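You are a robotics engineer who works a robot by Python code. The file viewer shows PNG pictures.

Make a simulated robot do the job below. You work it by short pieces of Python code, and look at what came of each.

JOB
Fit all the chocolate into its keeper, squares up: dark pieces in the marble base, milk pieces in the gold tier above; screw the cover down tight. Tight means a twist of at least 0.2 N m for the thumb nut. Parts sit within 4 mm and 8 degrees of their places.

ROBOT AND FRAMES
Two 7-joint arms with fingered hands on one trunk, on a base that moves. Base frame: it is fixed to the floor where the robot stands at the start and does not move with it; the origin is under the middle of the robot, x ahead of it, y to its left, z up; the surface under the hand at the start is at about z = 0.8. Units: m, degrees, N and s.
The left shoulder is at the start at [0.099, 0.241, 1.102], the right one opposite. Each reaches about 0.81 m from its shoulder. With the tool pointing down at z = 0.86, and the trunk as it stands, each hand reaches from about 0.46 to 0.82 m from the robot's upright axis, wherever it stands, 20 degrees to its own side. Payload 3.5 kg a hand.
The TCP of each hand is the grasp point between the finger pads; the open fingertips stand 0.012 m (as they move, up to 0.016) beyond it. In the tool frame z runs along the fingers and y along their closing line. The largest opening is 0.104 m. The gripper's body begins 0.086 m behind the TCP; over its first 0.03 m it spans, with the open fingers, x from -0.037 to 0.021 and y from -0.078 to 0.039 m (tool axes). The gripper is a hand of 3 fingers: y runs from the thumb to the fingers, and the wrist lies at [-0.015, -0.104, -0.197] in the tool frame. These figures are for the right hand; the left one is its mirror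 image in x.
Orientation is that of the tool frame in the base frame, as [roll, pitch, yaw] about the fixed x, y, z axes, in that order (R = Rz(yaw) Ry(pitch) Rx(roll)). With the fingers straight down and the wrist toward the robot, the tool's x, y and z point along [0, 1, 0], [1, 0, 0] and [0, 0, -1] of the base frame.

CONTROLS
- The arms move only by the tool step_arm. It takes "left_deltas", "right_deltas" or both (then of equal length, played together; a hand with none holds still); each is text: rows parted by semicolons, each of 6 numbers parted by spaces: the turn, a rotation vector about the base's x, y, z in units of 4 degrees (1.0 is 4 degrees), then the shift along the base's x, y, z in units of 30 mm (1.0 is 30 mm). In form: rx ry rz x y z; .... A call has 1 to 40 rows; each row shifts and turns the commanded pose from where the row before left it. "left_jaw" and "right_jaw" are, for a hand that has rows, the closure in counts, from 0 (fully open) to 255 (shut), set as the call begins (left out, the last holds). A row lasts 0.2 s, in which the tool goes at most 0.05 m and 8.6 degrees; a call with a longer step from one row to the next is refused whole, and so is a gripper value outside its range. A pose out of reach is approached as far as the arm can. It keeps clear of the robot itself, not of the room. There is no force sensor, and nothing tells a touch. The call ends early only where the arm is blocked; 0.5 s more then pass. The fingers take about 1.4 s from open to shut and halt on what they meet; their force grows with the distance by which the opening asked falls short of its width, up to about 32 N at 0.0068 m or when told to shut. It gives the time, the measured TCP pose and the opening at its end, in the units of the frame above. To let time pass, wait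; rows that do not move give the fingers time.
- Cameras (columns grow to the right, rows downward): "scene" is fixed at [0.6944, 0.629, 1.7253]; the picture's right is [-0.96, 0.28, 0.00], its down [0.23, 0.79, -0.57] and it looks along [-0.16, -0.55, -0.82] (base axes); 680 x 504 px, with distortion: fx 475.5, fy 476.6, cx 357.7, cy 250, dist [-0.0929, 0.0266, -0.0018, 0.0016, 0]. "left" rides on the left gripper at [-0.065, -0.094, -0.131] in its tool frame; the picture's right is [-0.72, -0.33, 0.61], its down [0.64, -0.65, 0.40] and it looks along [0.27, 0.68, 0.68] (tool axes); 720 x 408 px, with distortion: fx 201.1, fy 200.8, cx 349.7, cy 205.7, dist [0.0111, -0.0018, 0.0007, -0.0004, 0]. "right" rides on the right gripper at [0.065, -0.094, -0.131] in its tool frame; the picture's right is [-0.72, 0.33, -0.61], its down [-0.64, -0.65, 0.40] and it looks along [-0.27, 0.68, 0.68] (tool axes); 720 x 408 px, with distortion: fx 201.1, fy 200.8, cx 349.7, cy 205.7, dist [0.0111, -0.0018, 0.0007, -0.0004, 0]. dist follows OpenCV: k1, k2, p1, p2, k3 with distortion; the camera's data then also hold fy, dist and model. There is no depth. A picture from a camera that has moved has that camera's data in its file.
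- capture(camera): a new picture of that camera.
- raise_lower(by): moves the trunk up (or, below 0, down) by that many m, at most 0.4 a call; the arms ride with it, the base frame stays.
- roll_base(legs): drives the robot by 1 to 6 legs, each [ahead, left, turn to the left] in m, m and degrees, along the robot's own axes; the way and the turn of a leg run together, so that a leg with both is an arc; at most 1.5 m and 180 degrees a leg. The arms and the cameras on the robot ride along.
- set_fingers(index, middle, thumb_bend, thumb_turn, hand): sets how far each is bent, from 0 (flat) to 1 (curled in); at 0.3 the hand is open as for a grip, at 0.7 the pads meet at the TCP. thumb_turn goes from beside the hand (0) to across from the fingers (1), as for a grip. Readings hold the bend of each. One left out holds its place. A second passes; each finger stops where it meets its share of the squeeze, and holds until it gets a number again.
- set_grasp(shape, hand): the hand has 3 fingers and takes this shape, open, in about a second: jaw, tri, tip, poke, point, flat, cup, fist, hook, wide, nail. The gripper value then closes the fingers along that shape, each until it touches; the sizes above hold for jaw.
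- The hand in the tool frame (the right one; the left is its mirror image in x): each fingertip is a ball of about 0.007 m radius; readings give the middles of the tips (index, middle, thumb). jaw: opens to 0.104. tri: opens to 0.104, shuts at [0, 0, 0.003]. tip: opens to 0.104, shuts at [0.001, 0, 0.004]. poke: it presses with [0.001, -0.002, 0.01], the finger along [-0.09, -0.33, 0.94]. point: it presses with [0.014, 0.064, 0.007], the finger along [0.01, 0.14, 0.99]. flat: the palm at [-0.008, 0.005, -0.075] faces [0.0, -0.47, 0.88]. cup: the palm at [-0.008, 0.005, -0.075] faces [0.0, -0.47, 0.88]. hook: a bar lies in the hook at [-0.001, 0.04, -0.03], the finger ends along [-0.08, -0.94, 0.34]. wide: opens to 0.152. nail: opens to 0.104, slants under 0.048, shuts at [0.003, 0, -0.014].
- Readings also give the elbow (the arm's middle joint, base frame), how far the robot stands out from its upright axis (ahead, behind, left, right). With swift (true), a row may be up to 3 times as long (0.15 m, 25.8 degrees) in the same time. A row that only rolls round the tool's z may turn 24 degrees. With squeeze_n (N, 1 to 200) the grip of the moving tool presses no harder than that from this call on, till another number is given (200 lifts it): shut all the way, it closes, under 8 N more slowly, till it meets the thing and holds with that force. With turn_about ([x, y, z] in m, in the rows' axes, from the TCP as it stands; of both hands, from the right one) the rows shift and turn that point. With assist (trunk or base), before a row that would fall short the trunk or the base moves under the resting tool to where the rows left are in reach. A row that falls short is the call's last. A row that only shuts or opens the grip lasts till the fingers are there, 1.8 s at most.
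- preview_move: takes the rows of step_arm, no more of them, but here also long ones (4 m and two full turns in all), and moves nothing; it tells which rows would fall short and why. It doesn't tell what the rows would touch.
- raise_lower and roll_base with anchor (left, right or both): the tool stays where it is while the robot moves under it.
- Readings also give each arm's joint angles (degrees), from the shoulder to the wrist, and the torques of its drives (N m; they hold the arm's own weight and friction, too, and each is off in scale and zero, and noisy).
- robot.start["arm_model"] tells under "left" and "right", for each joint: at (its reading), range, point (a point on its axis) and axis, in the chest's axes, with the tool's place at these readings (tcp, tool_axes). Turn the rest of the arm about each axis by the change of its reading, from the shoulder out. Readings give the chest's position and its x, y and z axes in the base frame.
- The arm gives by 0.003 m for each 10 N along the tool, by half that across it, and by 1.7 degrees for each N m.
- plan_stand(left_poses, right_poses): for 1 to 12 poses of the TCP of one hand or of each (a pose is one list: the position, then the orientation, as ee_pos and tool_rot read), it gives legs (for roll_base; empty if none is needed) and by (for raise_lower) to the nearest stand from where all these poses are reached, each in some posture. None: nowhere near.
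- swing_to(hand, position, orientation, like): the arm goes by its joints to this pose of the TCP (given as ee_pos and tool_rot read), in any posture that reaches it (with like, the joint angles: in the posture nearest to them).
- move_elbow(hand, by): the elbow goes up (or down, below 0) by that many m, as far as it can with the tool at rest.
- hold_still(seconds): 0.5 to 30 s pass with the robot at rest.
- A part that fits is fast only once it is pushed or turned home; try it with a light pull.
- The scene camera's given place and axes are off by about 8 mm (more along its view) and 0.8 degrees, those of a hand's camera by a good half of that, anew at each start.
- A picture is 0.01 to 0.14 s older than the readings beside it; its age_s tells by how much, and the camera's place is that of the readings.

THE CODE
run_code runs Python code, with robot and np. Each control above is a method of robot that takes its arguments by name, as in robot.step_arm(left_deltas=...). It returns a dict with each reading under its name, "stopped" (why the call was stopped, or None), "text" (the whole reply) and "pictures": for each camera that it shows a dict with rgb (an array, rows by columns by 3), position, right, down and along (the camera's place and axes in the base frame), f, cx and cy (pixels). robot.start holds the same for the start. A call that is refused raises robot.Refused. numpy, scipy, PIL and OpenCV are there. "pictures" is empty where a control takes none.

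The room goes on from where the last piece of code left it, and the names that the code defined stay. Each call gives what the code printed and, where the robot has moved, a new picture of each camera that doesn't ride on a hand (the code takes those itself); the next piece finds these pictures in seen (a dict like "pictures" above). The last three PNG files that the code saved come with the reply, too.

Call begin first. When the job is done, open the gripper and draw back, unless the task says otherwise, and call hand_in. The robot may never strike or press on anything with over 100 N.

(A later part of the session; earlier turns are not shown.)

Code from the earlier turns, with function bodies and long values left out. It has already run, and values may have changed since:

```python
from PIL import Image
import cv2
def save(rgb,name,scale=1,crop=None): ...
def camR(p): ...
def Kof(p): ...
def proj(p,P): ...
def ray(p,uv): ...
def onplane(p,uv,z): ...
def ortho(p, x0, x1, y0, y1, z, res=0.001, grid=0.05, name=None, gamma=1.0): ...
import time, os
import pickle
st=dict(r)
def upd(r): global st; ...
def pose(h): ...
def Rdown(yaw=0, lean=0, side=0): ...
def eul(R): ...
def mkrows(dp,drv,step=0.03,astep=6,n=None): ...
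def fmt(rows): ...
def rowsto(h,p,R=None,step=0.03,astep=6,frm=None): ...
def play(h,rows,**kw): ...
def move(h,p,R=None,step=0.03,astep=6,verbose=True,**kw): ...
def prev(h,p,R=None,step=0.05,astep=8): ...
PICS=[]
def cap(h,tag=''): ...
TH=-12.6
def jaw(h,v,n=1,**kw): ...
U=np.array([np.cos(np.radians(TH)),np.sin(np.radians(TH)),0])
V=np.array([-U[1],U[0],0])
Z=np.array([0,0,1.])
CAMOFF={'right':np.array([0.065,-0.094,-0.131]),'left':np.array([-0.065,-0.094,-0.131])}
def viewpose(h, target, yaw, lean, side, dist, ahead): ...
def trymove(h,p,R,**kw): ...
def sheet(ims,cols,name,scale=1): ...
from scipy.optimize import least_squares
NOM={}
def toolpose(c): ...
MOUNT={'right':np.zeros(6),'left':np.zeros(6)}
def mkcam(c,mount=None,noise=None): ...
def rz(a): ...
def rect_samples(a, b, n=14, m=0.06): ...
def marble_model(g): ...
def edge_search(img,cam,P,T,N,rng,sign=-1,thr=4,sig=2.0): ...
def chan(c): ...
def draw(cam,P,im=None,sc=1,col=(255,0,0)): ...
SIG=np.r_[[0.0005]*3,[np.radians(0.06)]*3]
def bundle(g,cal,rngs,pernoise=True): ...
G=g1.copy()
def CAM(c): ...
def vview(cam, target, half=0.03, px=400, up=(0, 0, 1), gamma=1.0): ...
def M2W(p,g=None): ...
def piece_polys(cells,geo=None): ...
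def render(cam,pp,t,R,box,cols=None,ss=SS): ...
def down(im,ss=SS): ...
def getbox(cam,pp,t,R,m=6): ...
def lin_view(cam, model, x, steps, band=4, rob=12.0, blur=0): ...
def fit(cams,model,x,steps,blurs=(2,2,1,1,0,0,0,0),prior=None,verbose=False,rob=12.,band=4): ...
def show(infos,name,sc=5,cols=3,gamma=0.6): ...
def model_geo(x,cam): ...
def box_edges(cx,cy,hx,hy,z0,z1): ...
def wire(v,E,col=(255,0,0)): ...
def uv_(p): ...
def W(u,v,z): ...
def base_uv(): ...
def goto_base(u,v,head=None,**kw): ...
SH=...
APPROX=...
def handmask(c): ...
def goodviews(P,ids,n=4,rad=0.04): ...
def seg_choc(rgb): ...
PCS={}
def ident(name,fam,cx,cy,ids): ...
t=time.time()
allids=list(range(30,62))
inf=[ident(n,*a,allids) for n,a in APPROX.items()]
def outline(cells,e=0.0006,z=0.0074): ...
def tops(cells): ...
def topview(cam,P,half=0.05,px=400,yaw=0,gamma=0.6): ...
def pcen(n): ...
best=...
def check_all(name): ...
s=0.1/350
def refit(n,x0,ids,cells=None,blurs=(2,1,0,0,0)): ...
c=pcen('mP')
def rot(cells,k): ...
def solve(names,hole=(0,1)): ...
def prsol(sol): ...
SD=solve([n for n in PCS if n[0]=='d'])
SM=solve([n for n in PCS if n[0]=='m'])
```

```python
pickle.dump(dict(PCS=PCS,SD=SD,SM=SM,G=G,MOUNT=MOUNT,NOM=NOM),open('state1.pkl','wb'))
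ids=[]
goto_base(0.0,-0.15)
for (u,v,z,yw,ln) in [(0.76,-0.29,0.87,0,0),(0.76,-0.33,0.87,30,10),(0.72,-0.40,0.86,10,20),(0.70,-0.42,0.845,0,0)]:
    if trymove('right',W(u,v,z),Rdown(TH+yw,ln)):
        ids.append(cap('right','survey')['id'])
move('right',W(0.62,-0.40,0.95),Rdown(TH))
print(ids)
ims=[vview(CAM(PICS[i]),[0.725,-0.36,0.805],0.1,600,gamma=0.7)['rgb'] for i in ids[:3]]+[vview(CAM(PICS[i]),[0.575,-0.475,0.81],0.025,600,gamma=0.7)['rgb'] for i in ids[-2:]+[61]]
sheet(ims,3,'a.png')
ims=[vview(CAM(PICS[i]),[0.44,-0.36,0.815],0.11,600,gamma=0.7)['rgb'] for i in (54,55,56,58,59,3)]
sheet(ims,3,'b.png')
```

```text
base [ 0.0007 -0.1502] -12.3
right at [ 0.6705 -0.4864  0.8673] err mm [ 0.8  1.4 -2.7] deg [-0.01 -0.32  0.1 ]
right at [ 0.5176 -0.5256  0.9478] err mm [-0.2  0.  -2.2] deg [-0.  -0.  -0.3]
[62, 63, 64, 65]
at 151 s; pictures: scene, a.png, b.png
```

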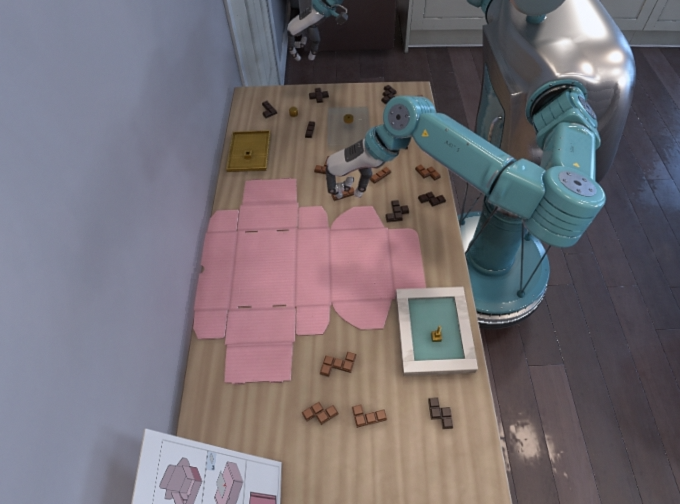

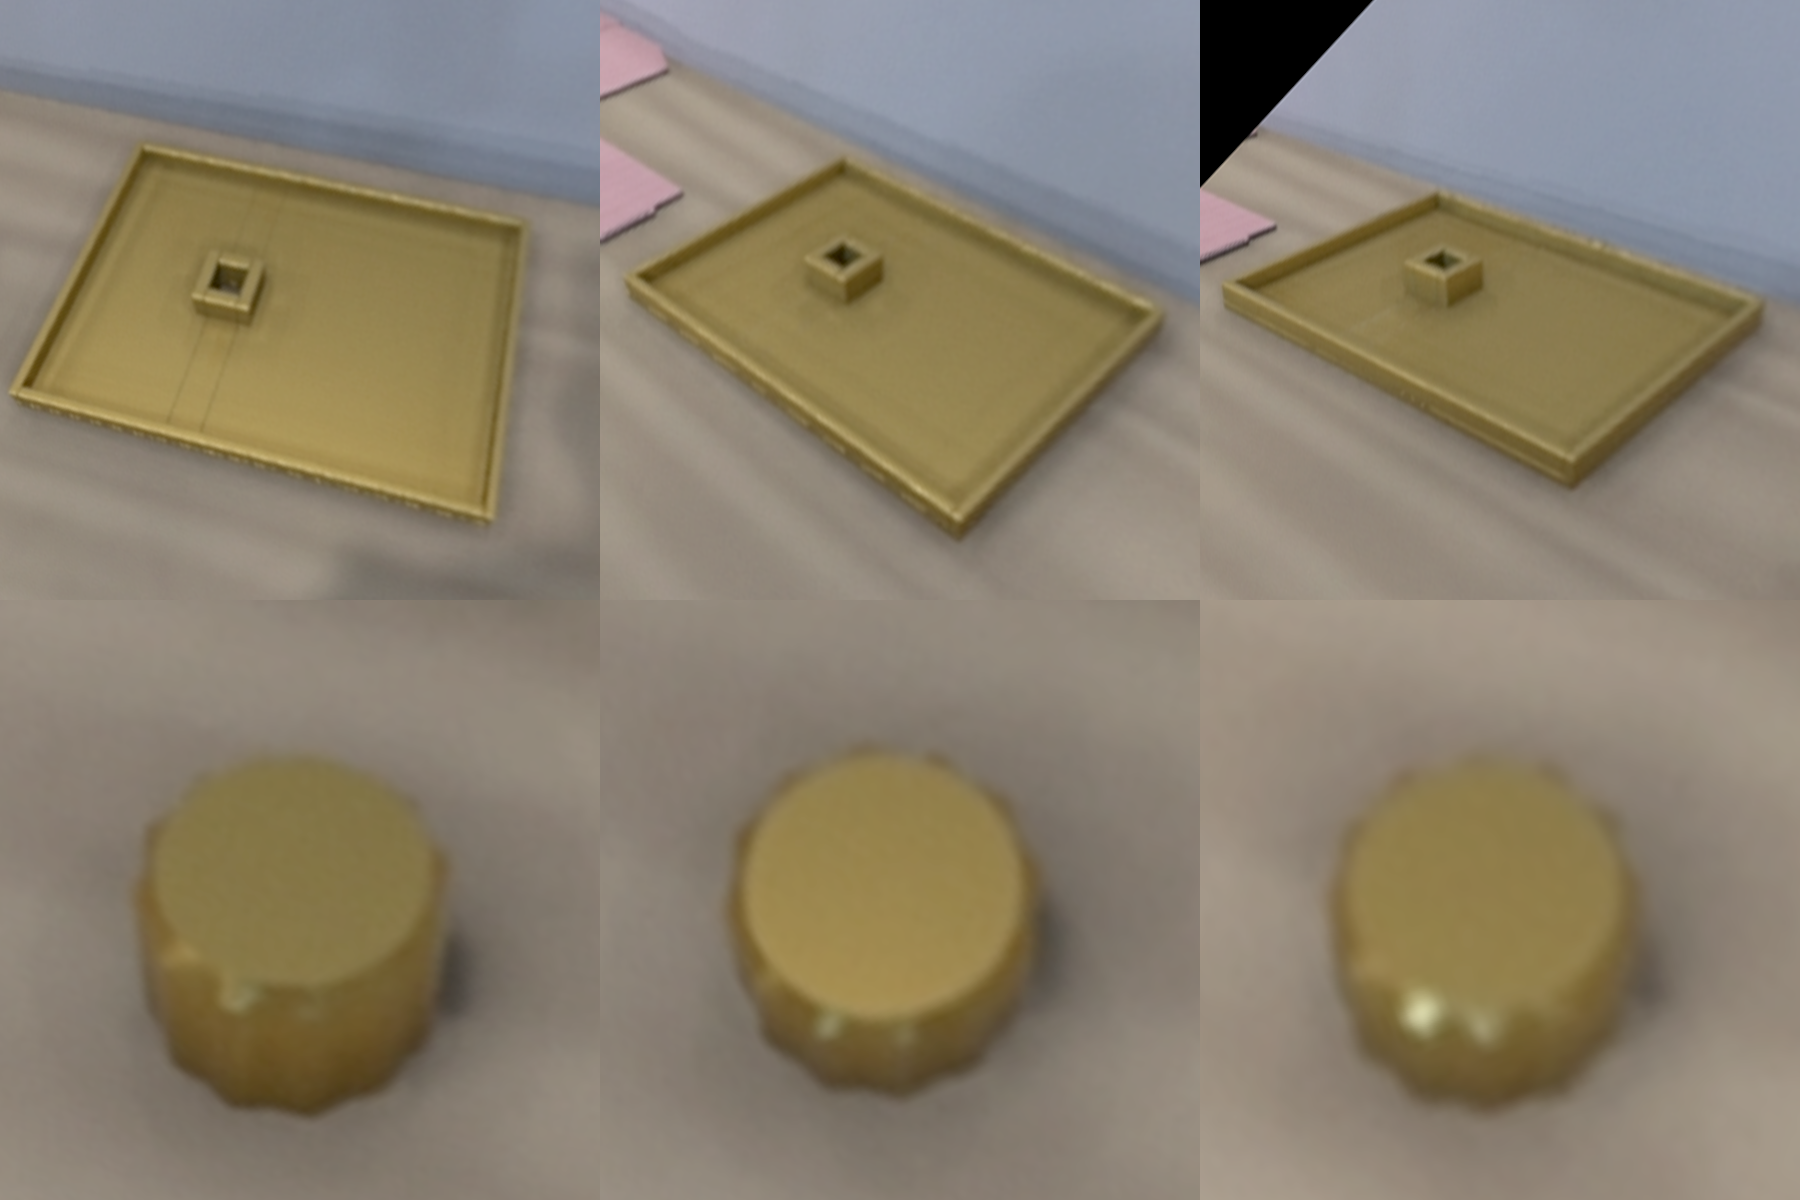

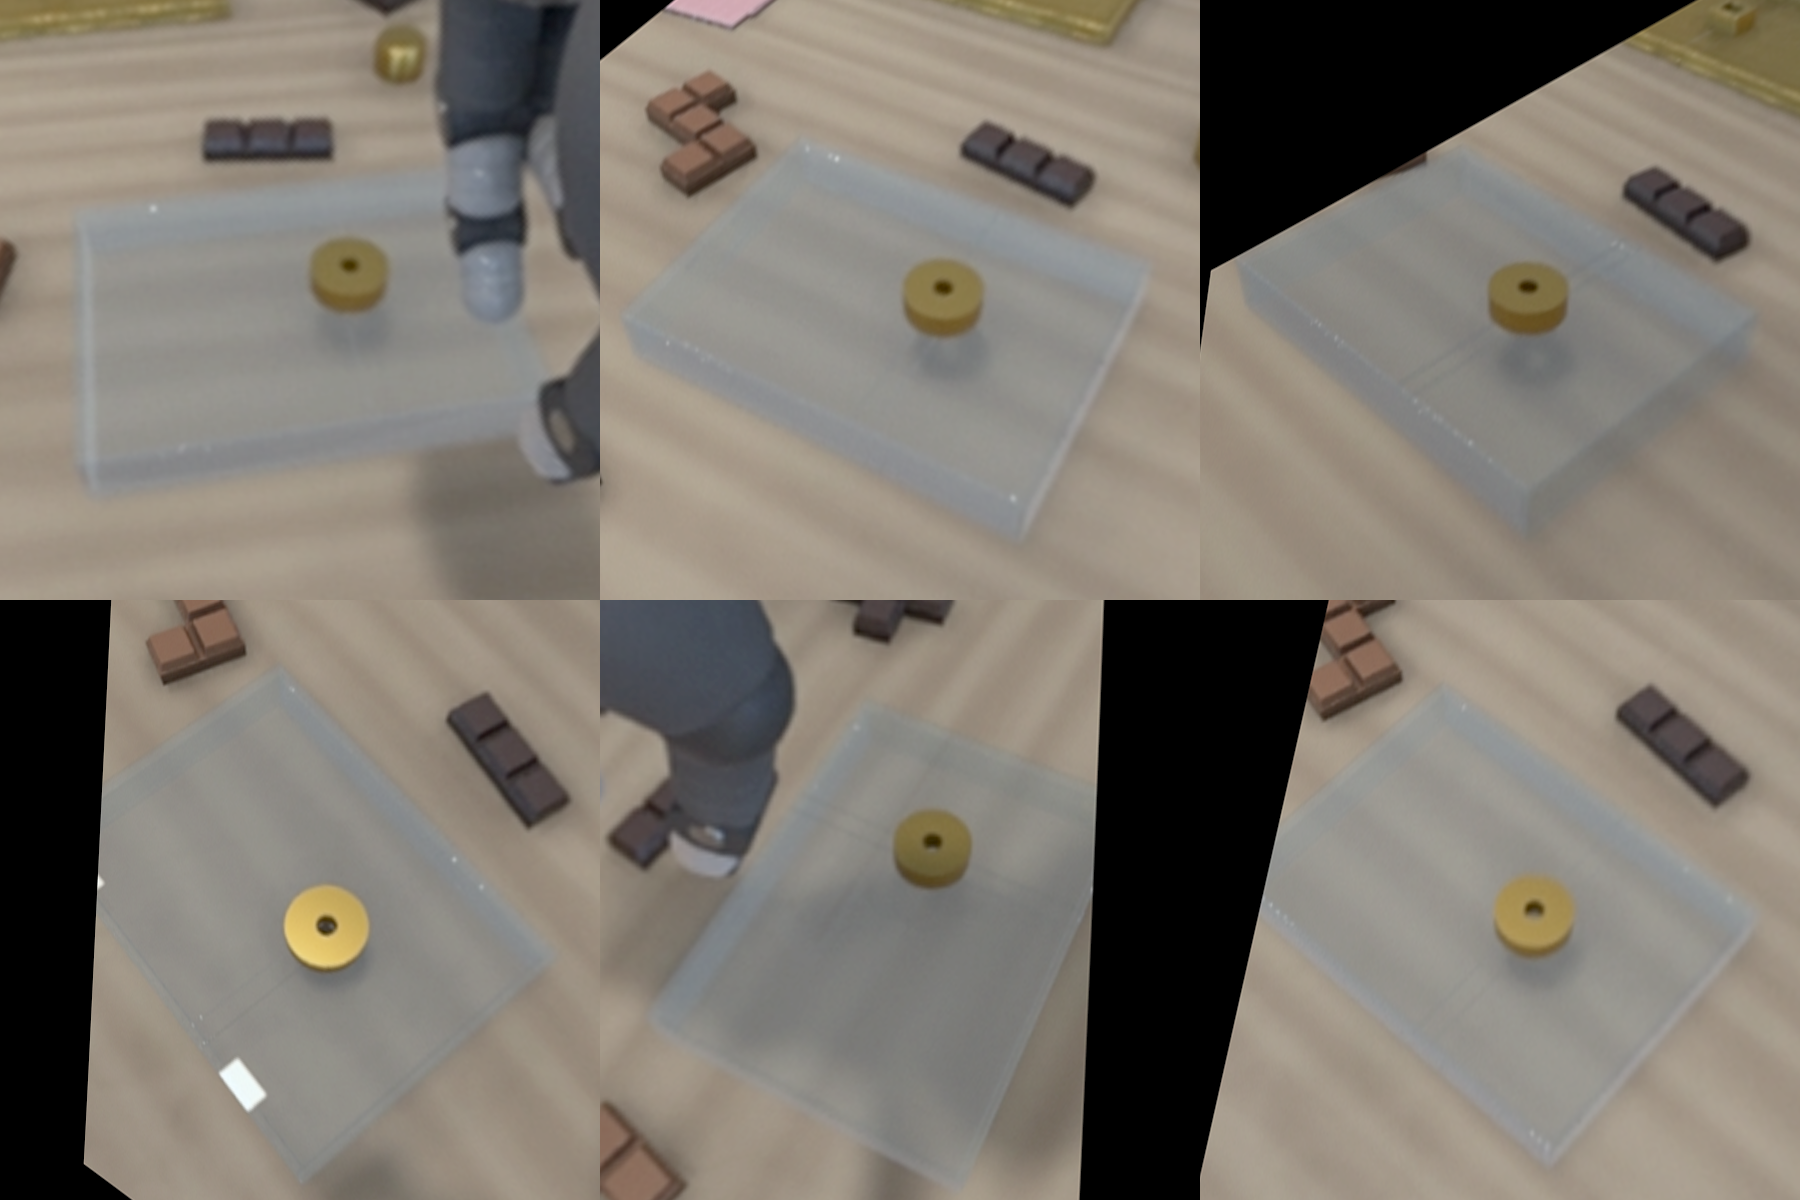

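```python
goto_base(-0.17,0.10)
b=base_uv()
move('right',W(0.45,b[1]-0.10,0.98),Rdown(TH))
pR,RR=pose('right')
# left camera beside the right hand
def campose(h,campos,R): return np.array(campos)-R@CAMOFF[h]
Rl=Rdown(TH-35,25,0)
pl=campose('left',pR+0.17*V-0.02*U+0.06*Z,Rl); print(uv_(pl),pl)
ok=trymove('left',pl,Rl)
def gridview(cam,h,plane='yz',half=0.08,px=800,off=0.0):
    p,R=pose(h); s=2*half/px
    uu,vv=np.meshgrid(np.arange(px),np.arange(px))
    a=(uu-px/2)*s; zz=(vv-px*0.8)*s
    Pl=np.stack([np.full_like(a,off),a,zz],-1) if plane=='yz' else np.stack([a,np.full_like(a,off),zz],-1)
    uv=proj(cam,Pl@R.T+p).astype(np.float32)
    im=np.ascontiguousarray(cv2.remap(np.asarray(cam['rgb']).astype(np.uint8),uv[...,0],uv[...,1],cv2.INTER_CUBIC))
    for k in range(-12,9):
        for j in range(-8,9):
            cv2.drawMarker(im,(int(px/2+j*0.01/s),int(px*0.8+k*0.01/s)),(255,0,0) if j==0 or k==0 else (0,255,255),cv2.MARKER_CROSS,5,1)
    return im
ims=[]
if ok:
  for sh,j in [('tip',207),('tip',175),('jaw',207),('nail',207)]:
    if st['right_shape']!=sh: upd(robot.set_grasp(shape=sh,hand='right'))
    jaw('right',j); c=cap('left','hand'); ims.append(gridview(CAM(c),'right')); print(st['right_fingertips'],st['right_width'])
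  sheet(ims,2,'a.png'); save(c['rgb'],'b.png',2)
```

```text
base [-0.1647  0.0964] -12.8
right at [ 0.4373 -0.1035  0.9826] err mm [-1.1 -1.8  2.6] deg [-0.1   0.02 -0.1 ]
[0.5818 0.137 ] [0.5976 0.0068 0.9636]
left at [0.5967 0.0086 0.9662] err mm [-0.9  1.8  2.6] deg [-0.01 -0.14  0.2 ]
[[0.0007, 0.0138, 0.0023], [-0.0084, -0.0035, -0.0476], [0.0001, -0.0134, 0.0023]] 0.0183
[[0.0002, 0.0242, 0.0041], [-0.0092, -0.0036, -0.0467], [0.0002, -0.0231, 0.0036]] 0.0308
[[0.0062, 0.016, 0.0038], [-0.0105, 0.0164, 0.0039], [-0.0006, -0.0179, 0.0035]] 0.0204
[[0.0036, 0.0166, -0.0142], [-0.0098, -0.0037, -0.0468], [0.0022, -0.0169, -0.0162]] 0.0196
at 167 s; pictures: scene, a.png, b.png
```

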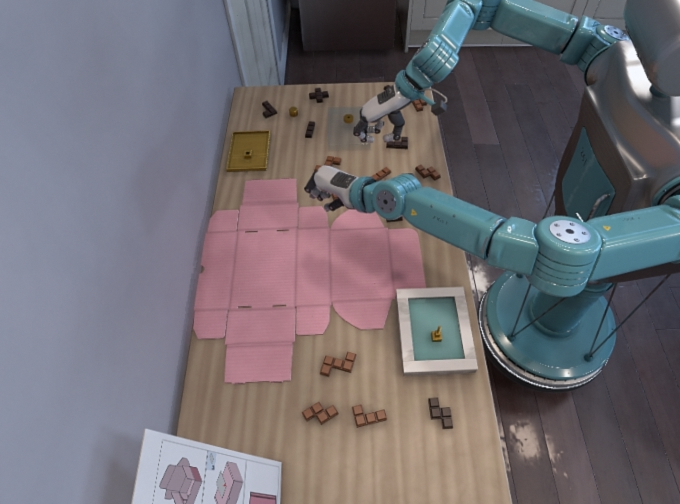

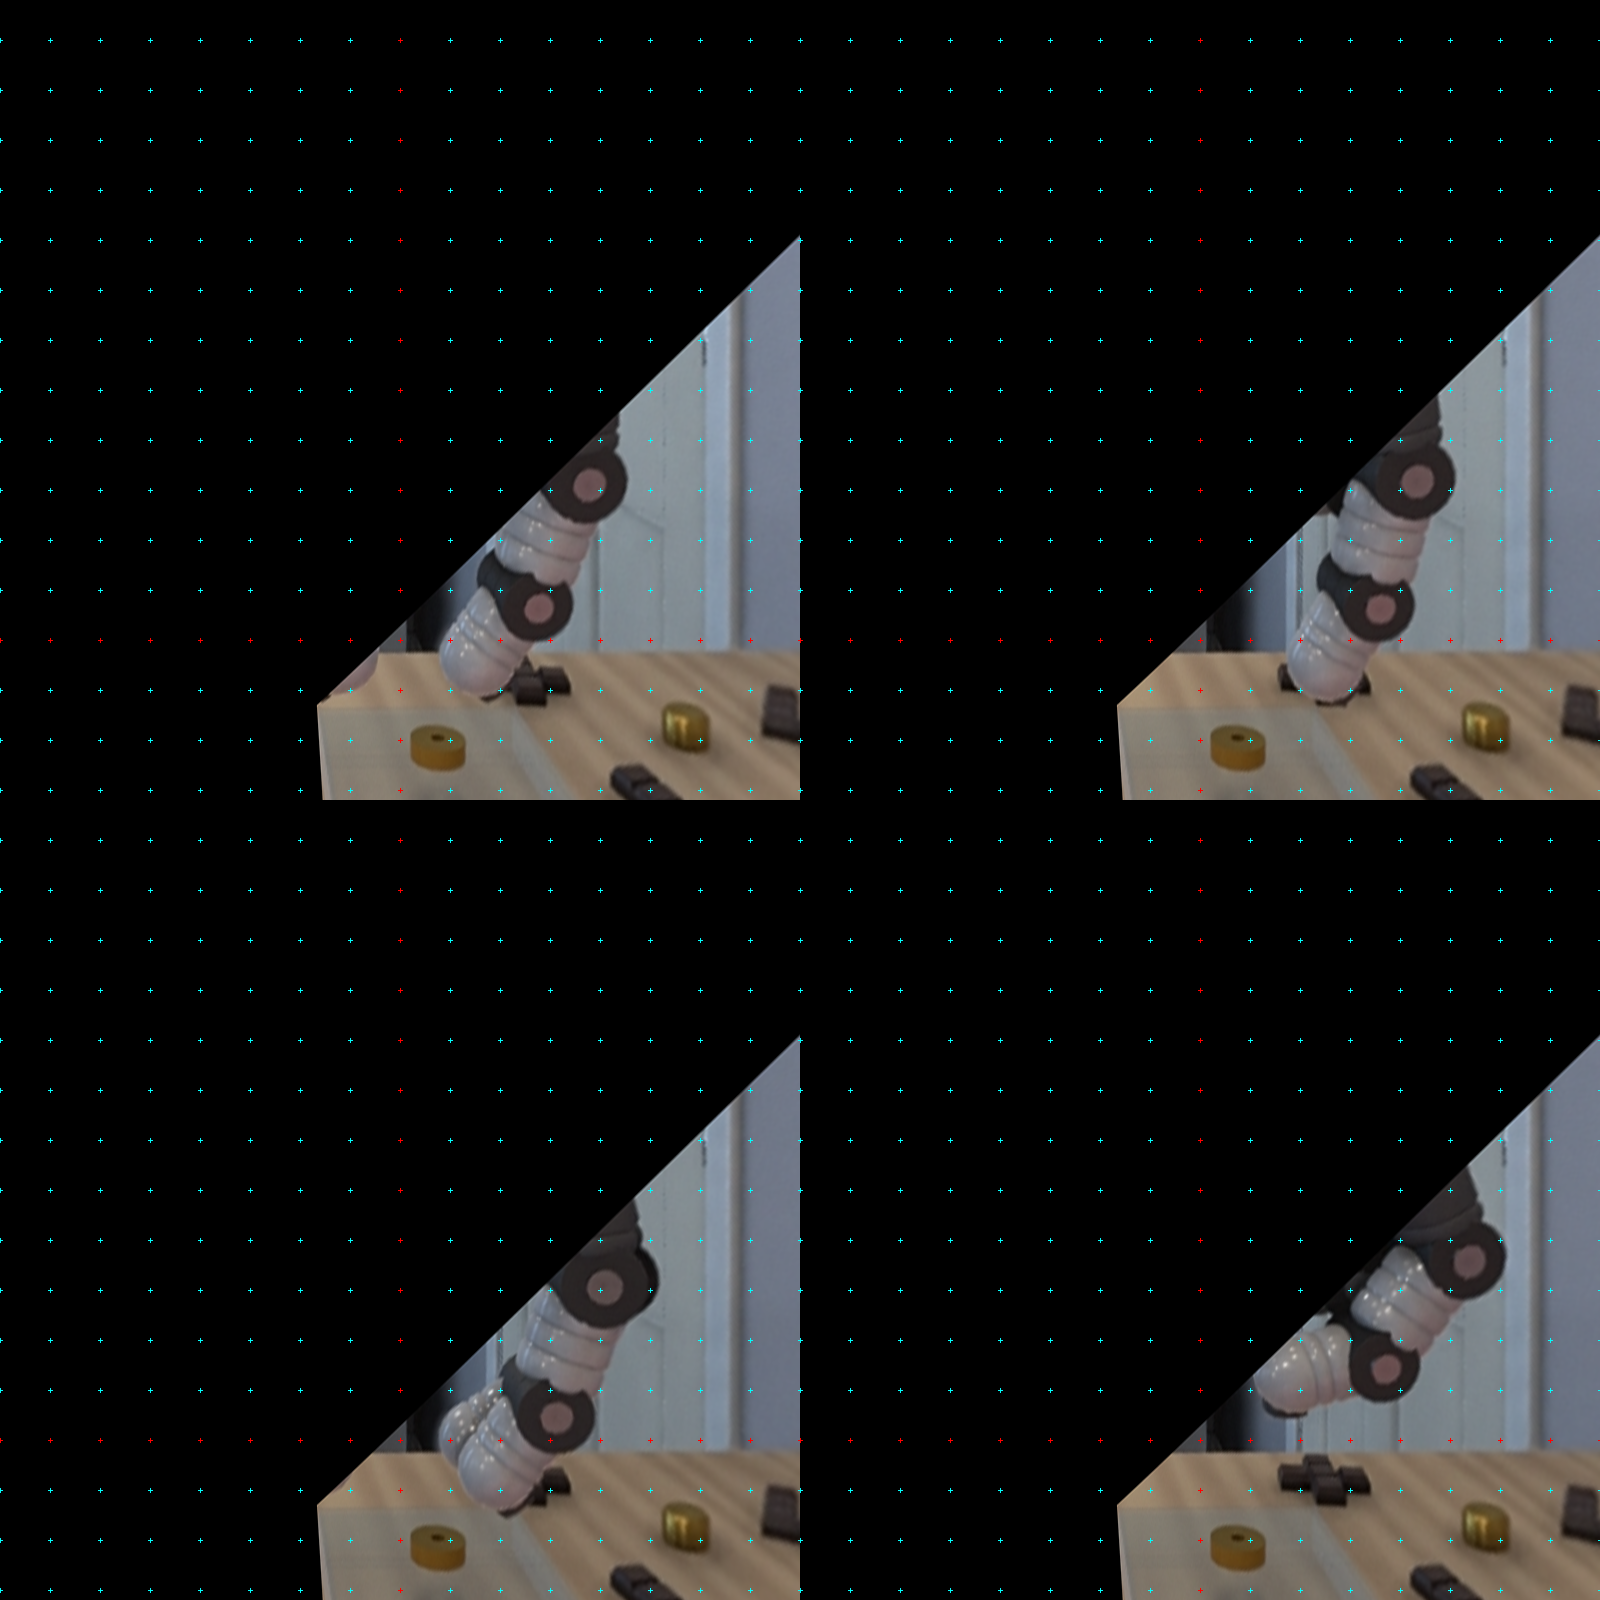

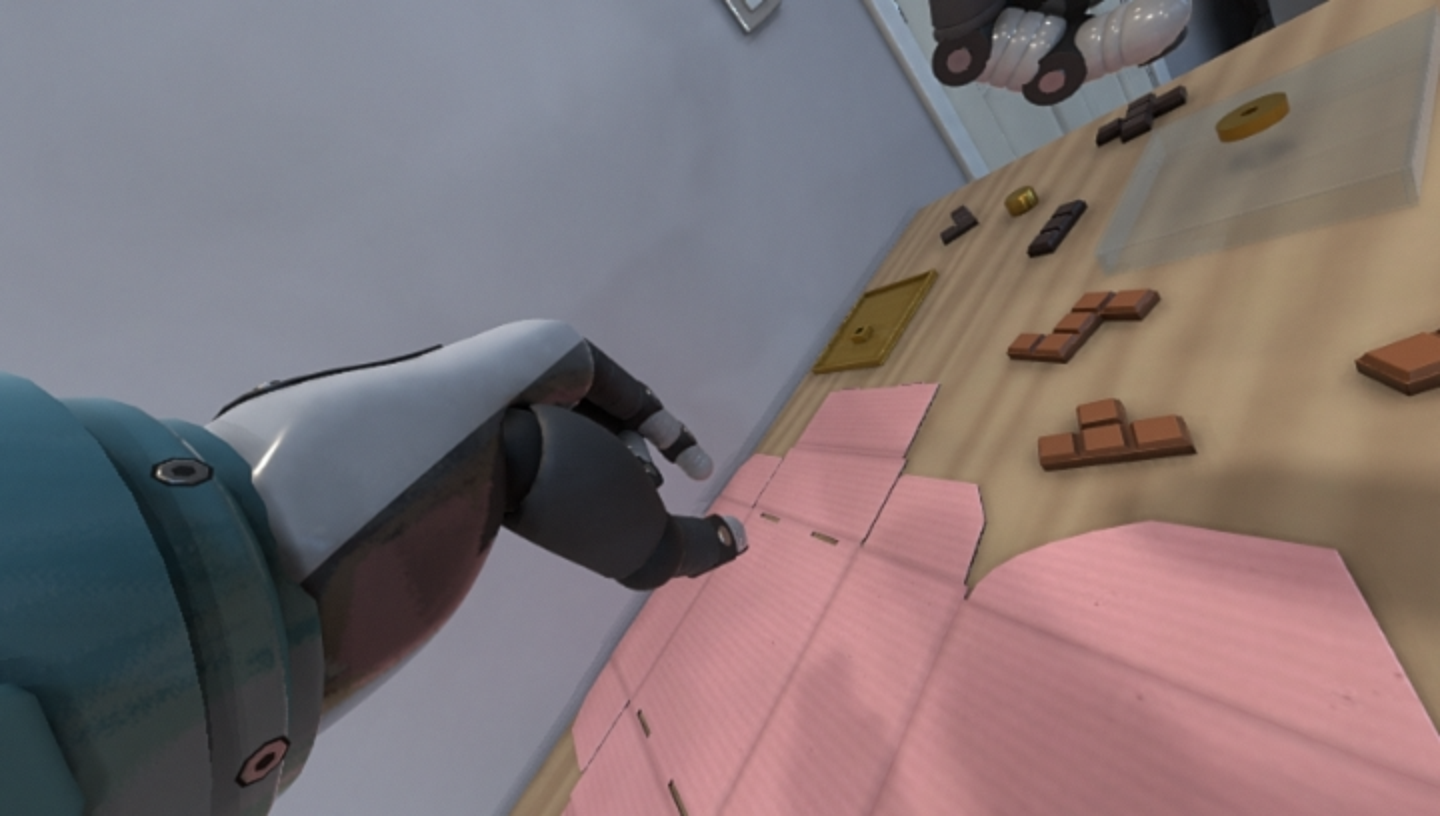

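```python
goto_base(-0.17,0.10)
pR,RR=pose('right')
Rl=Rdown(TH-60,15,0)
pl=campose('left',pR+0.21*V-0.03*U+0.10*Z,Rl); print(uv_(pl),pl)
ok=trymove('left',pl,Rl)
ims=[]
if ok:
  for sh,j in [('tip',207),('tip',175),('jaw',207),('nail',207)]:
    if st['right_shape']!=sh: upd(robot.set_grasp(shape=sh,hand='right'))
    jaw('right',j); c=cap('left','hand'); ims.append(gridview(CAM(c),'right')); print(st['right_fingertips'],st['right_width'])
  sheet(ims,2,'a.png'); save(c['rgb'],'b.png',2)
  upd(robot.set_grasp(shape='tip',hand='right')); jaw('right',207)
```

```text
base [-0.1691  0.1029] -12.7
[0.5349 0.1337] [0.5511 0.0138 0.9807]
left at [0.5479 0.0132 0.9802] err mm [-3.2 -0.6 -0.5] deg [-0.19 -0.06 -0.1 ]
[[0.0001, 0.0161, 0.0038], [-0.0098, -0.0037, -0.0468], [-0.0001, -0.0171, 0.0031]] 0.0177
[[0.0001, 0.0227, 0.0046], [-0.009, -0.0029, -0.0472], [-0.0006, -0.0245, 0.0027]] 0.0323
[[0.0055, 0.0146, 0.0041], [-0.0103, 0.0164, 0.0042], [0.0005, -0.0166, 0.0033]] 0.0188
[[0.0029, 0.0169, -0.0141], [-0.0087, -0.0038, -0.0459], [0.0022, -0.0164, -0.0146]] 0.0199
at 184 s; pictures: scene, a.png, b.png
```

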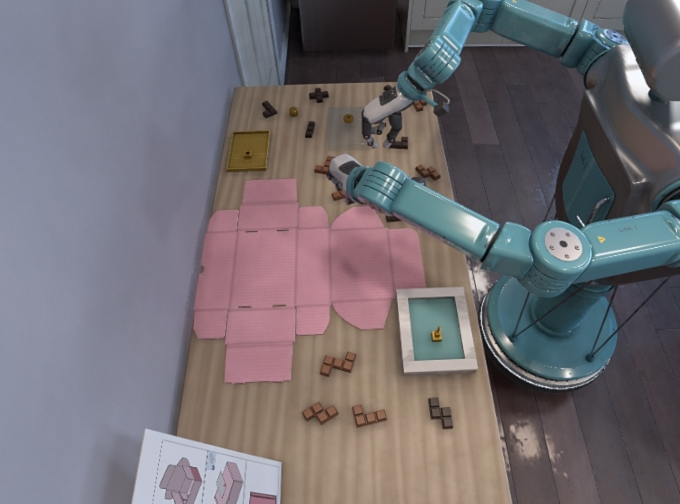

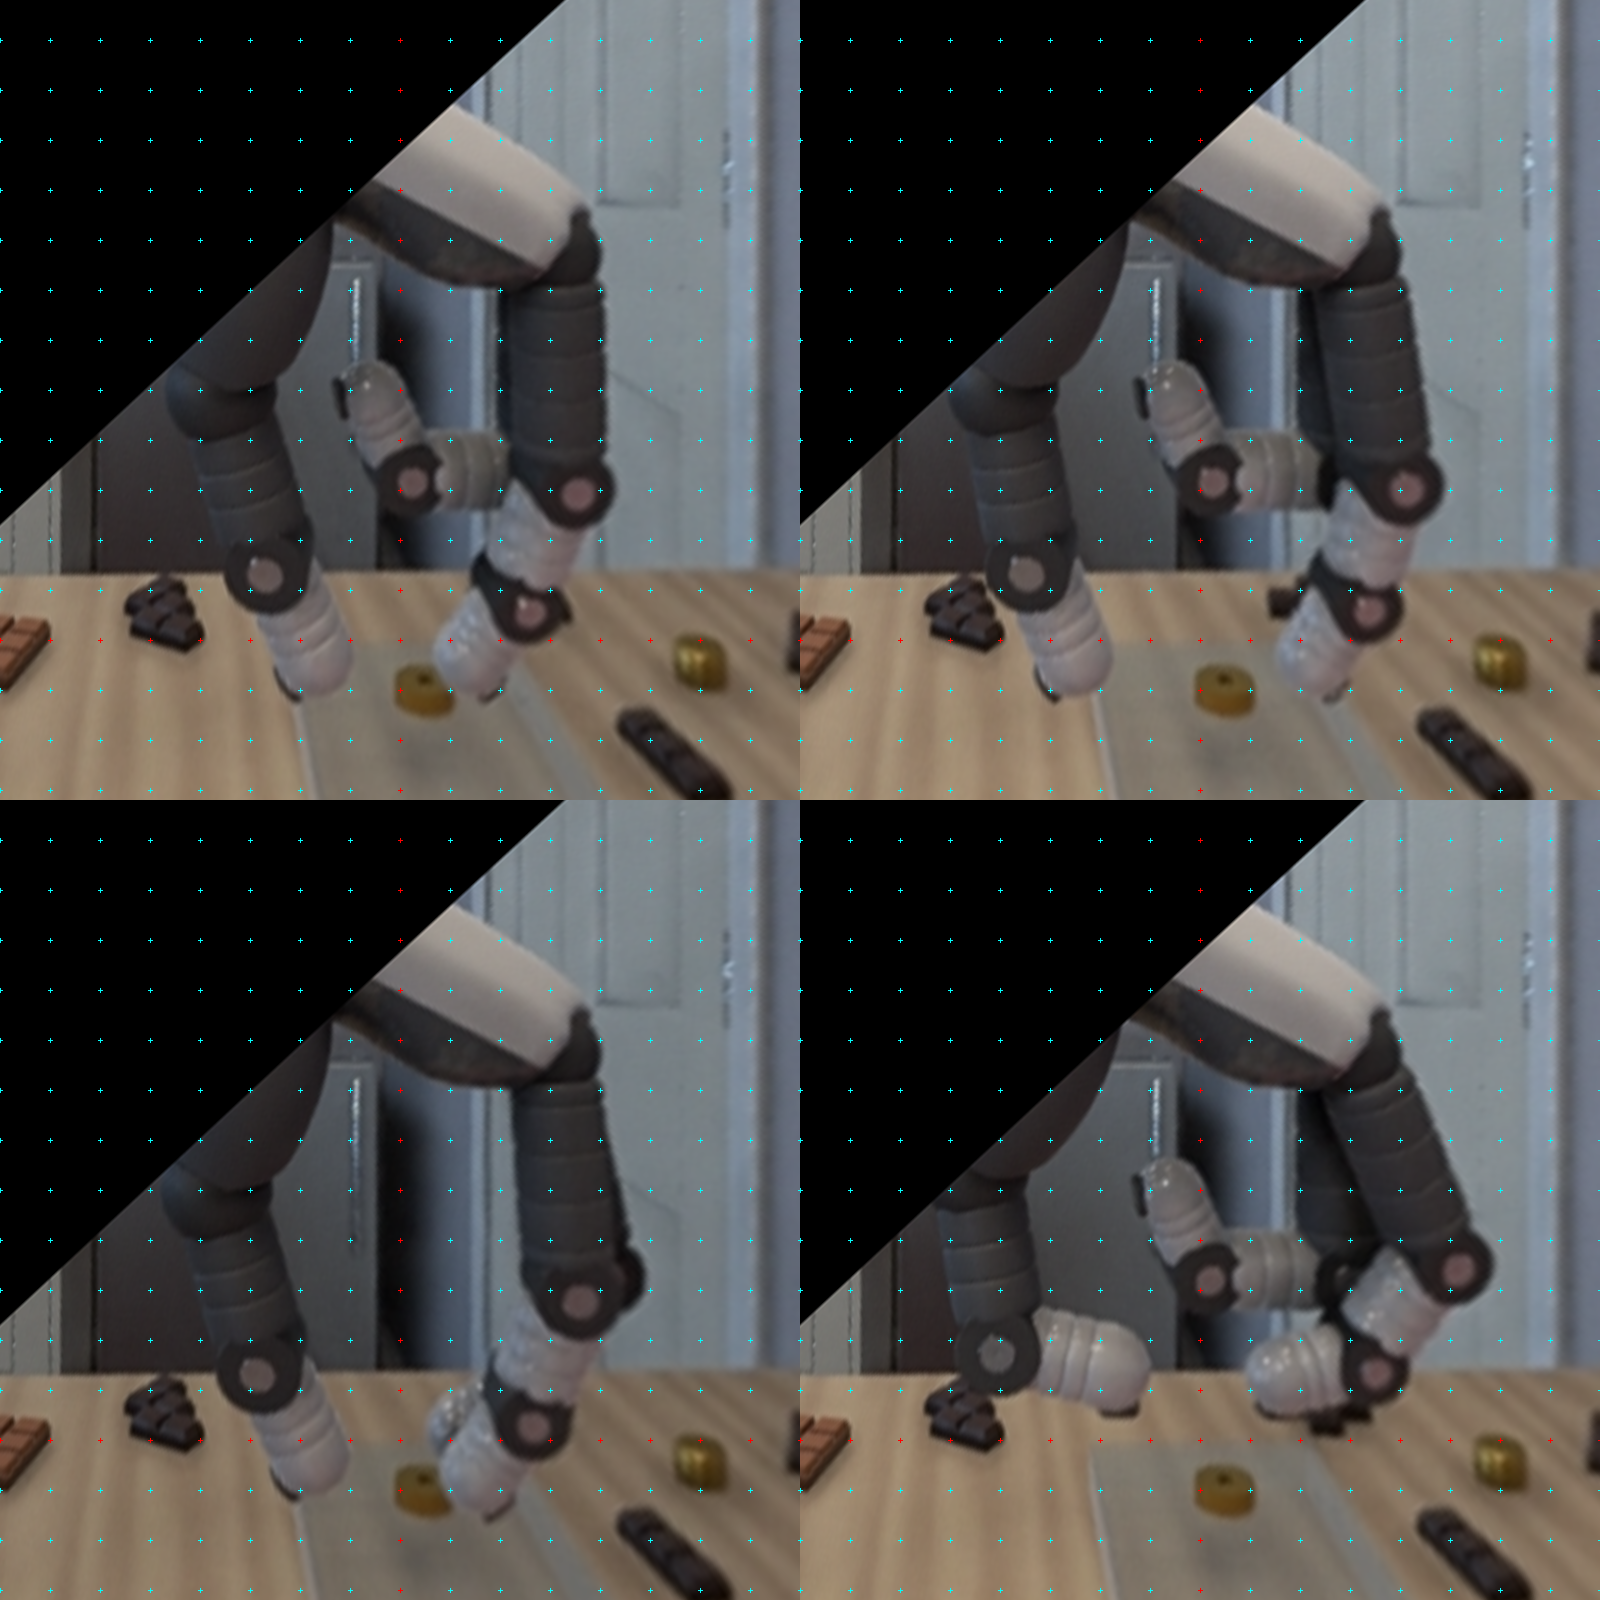

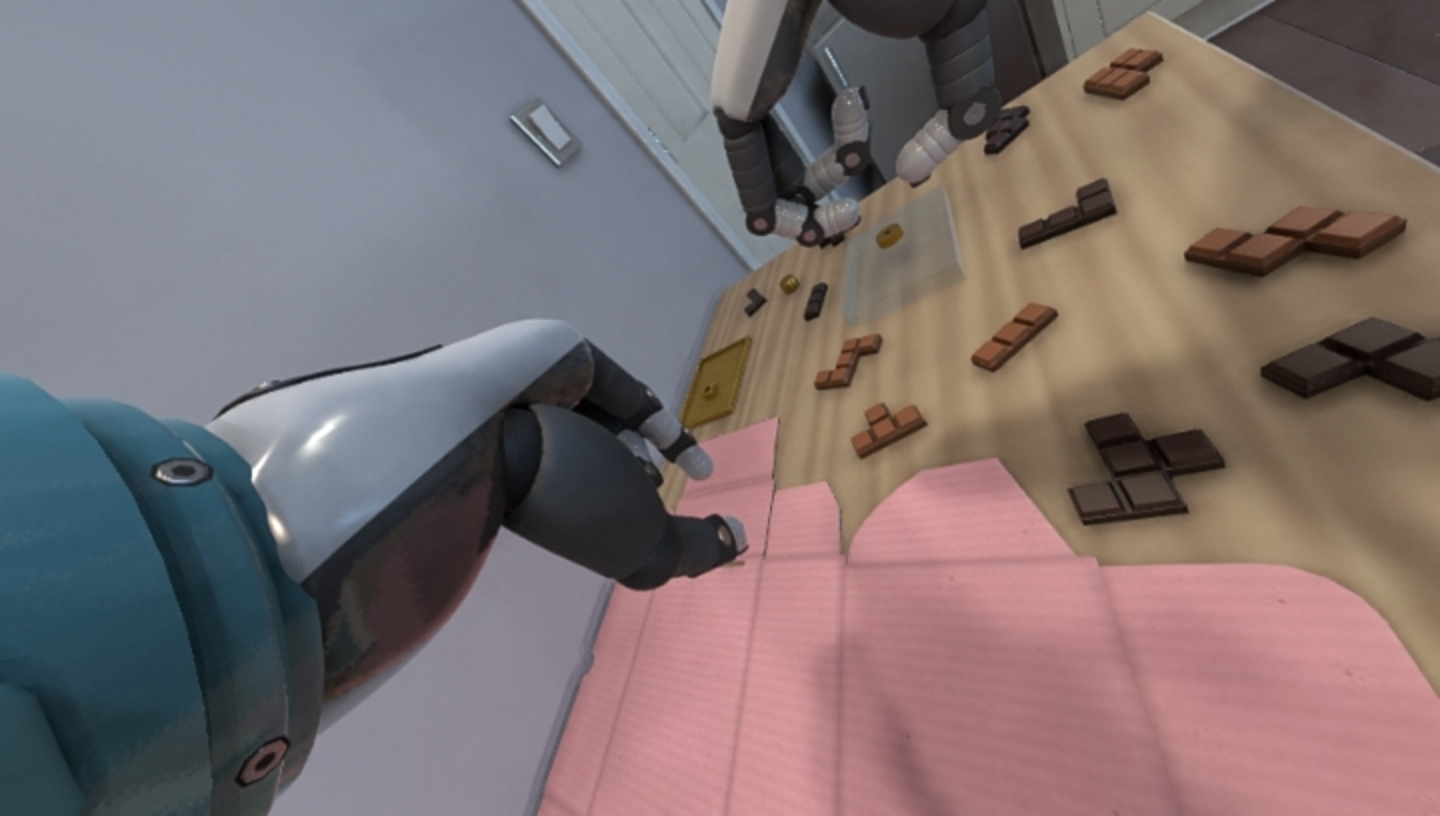

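```python
def capsules(h,tips,shape='tip'):
    sg=1 if h=='right' else -1
    T=np.array(tips,float)*[sg,1,1]; ix,md,th=T
    def finger(t,x1,x2):
        d=np.array([t[0]+0.15*(x2-t[0]),t[1]+0.009-0.12*(t[1]-0.015),-0.007]); p=np.array([x1,0.032+0.62*(t[1]-0.015),-0.031]); m=np.array([x2,0.031,-0.075])
        return [(t,d,0.0078),(d,p,0.0088),(p,m,0.0098)]
    C=finger(ix,0.5*(ix[0]+0.013),0.013)
    if md[2]<-0.03:
        a=np.array([-0.010,0.002,-0.033]); b=np.array([-0.011,0.028,-0.033])
        C+=[(md,a,0.0075),(a,b,0.0085),(b,np.array([-0.011,0.03,-0.075]),0.0098)]
    else: C+=finger(md,-0.011,-0.011)
    ip=np.array([th[0],th[1]-0.0105+0.1*(-th[1]-0.017),-0.012]); mc=np.array([0.002,-0.036+0.45*(th[1]+0.017),-0.047]); bs=np.array([0.002,-0.033,-0.075])
    C+=[(th,ip,0.008),(ip,mc,0.0102),(mc+[0,0.002,-0.006],bs,0.013),(bs+[0,0,0.005],bs+[0,-0.005,-0.02],0.018)]
    C+=[(np.array([0,0.02,-0.09]),np.array([-0.005,-0.05,-0.13]),0.024),(np.array([-0.01,-0.06,-0.145]),np.array([-0.015,-0.104,-0.197]),0.04)]
    return [(a*[sg,1,1],b*[sg,1,1],r) for a,b,r in C]
def capmask(cam,caps,p,R,margin=0.0012,m=None):
    if m is None: m=np.zeros((408,720),np.uint8)
    ang=np.arange(0,6.28,0.4)
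    for a,b,r in caps:
        pts=[]
        for q in (a,b):
            c=R@q+p; d=c-cam['position']; D=np.linalg.norm(d); d/=D
            if D<r*1.3: continue
            e1=np.cross(d,[0.1,0.2,1]); e1/=np.linalg.norm(e1); e2=np.cross(d,e1); rr=(r+margin)/np.sqrt(max(1-(r/D)**2,0.2))
            pts.append(proj(cam,c+rr*(np.cos(ang)[:,None]*e1+np.sin(ang)[:,None]*e2)))
        if not pts: continue
        pts=np.vstack(pts); pts=pts[np.abs(pts).max(1)<3000]
        if len(pts)>2: cv2.fillConvexPoly(m,cv2.convexHull(np.round(pts).astype(np.int32)),1)
    return m
def bodymask(h):
    m=np.zeros((408,720),np.uint8)
    poly=np.array([[720,183],[640,184],[575,203],[520,180],[425,156],[398,165],[396,200],[420,260],[440,270],[470,325],[515,355],[530,408],[720,408]])
    if h=='left': poly=poly*[-1,1]+[699,0]; poly[poly[:,0]<0,0]=0
    cv2.fillPoly(m,[poly.astype(np.int32)],1); return m
OTHER={'left':'right','right':'left'}
_cap=cap
def cap(h,tag=''):
    c=_cap(h,tag)
    if h!='scene':
        o=OTHER[h]; c['other']=(pose(o),np.array(st[o+'_fingertips']))
    return c
def addmask(c,cam,otherpose=None,margin=0.0012):
    h=c['cam']; m=bodymask(h)
    capmask(cam,capsules(h,c['tips'])[:-2],cam['tcp'],cam['R'],margin,m)
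    if 'other' in c:
        (p,R),tips=c['other']
        if otherpose is not None: p,R=otherpose
        capmask(cam,capsules(OTHER[h],tips),p,R,margin+(0.0003 if otherpose is not None else 0.001),m)
    cam['mask']=m>0; return cam
OCC=[]   # list of (n,3) convex point sets that hide things
def occmask(cam,extra=()):
    m=np.zeros((408,720),np.uint8)
    for P in list(OCC)+list(extra):
        uv=proj(cam,P); uv=uv[np.abs(uv).max(1)<3000]
        if len(uv)>2: cv2.fillConvexPoly(m,cv2.convexHull(np.round(uv).astype(np.int32)),1)
    return m
def boxpts(cx,cy,hx,hy,z0,z1): return np.array([[cx+a*hx,cy+b*hy,z] for a in(-1,1) for b in(-1,1) for z in(z0,z1)])
OCC=[M2W(boxpts(0,0.02,0.009,0.009,0.82,0.8315)),M2W(boxpts(0,0.02,0.005,0.005,0.83,0.845)),M2W(boxpts(0,0.02,0.003,0.003,0.84,0.872))]
def piece_boxes(cells,t,R): return [boxpts(i*0.02,j*0.02,0.0098,0.0098,0,0.0115)@R.T+t for i,j in cells]
def marble_pts(g,n=30):
    P1,T1,N1=rect_samples(g[4],g[5],n,0.04); P2,T2,N2=rect_samples(g[6],g[7],n,0.05); R=rz(g[3])
    return np.vstack([P1,P2])@R.T+g[:3],np.vstack([T1,T2])@R.T,np.vstack([N1,-N2])@R.T
def locate(c,extra=(),verbose=False,sigscale=1.5):
    P,T,N=marble_pts(G); nz=np.zeros(6); img=chan(c)
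    cam=addmask(c,mkcam(c,None,nz),margin=0.002); m=cv2.dilate((cam['mask']|(occmask(cam,extra)>0)).astype(np.uint8),np.ones((5,5),np.uint8))>0
    uv=np.round(proj(cam,P)).astype(int); ins=(uv[:,0]>4)&(uv[:,0]<715)&(uv[:,1]>4)&(uv[:,1]<403)
    ins[ins]=~m[uv[ins,1],uv[ins,0]]
    P,T,N=P[ins],T[ins],N[ins]
    if len(P)<10: c['nz']=nz; c['loc']=None; return None
    for rng,s in((4,1.0),(2,0.35),(1.25,0.25)):
        q,n,ok,_=edge_search(img,mkcam(c,None,nz),P,T,N,rng,thr=7)
        def f(x):
            e=((proj(mkcam(c,None,x*SIG),P)-q)*n).sum(1)*ok/s
            return np.r_[0.6*np.sign(e)*np.sqrt(np.log1p(e*e)),x/sigscale]
        so=least_squares(f,nz/SIG,max_nfev=15); nz=so.x*SIG
    e=((proj(mkcam(c,None,nz),P)-q)*n).sum(1)[ok]
    cov=np.linalg.inv(so.jac.T@so.jac)
    c['nz']=nz; c['loc']=dict(n=int(ok.sum()),med=float(np.median(abs(e))) if ok.any() else 9,sd=np.sqrt(np.diag(cov))*SIG,P=P[ok])
    if verbose: print(c['cam'],'loc n',c['loc']['n'],'med %.2f'%c['loc']['med'],'nz',np.round(nz[:3]*1e3,2),np.round(np.degrees(nz[3:]),2),'sd',np.round(c['loc']['sd'][:3]*1e3,2))
    return c['loc']
def maskshow(cam,sc=2):
    im=np.ascontiguousarray(cv2.resize(np.asarray(cam['rgb']).astype(np.uint8),None,fx=sc,fy=sc,interpolation=cv2.INTER_CUBIC))
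    cs,_=cv2.findContours(cv2.resize(cam['mask'].astype(np.uint8),None,fx=sc,fy=sc,interpolation=cv2.INTER_NEAREST),cv2.RETR_LIST,cv2.CHAIN_APPROX_NONE)
    cv2.drawContours(im,cs,-1,(0,255,0),1); return im
c1=cap('left'); c2=cap('right')
Image.fromarray(np.vstack([maskshow(addmask(c1,CAM(c1))),maskshow(addmask(c2,CAM(c2)))])).save('a.png')
for i in (30,33,45): locate(PICS[i],verbose=True)
```

```text
right loc n 240 med 0.05 nz [-0.15  0.09 -0.27] [ 0.02  0.05 -0.03] sd [0.14 0.17 0.16]
right loc n 227 med 0.09 nz [-0.41  0.48 -0.23] [-0.03 -0.01  0.04] sd [0.11 0.09 0.14]
left loc n 239 med 0.08 nz [0.32 0.04 0.56] [0.07 0.03 0.04] sd [0.11 0.08 0.13]
at 184 s; pictures: a.png
```

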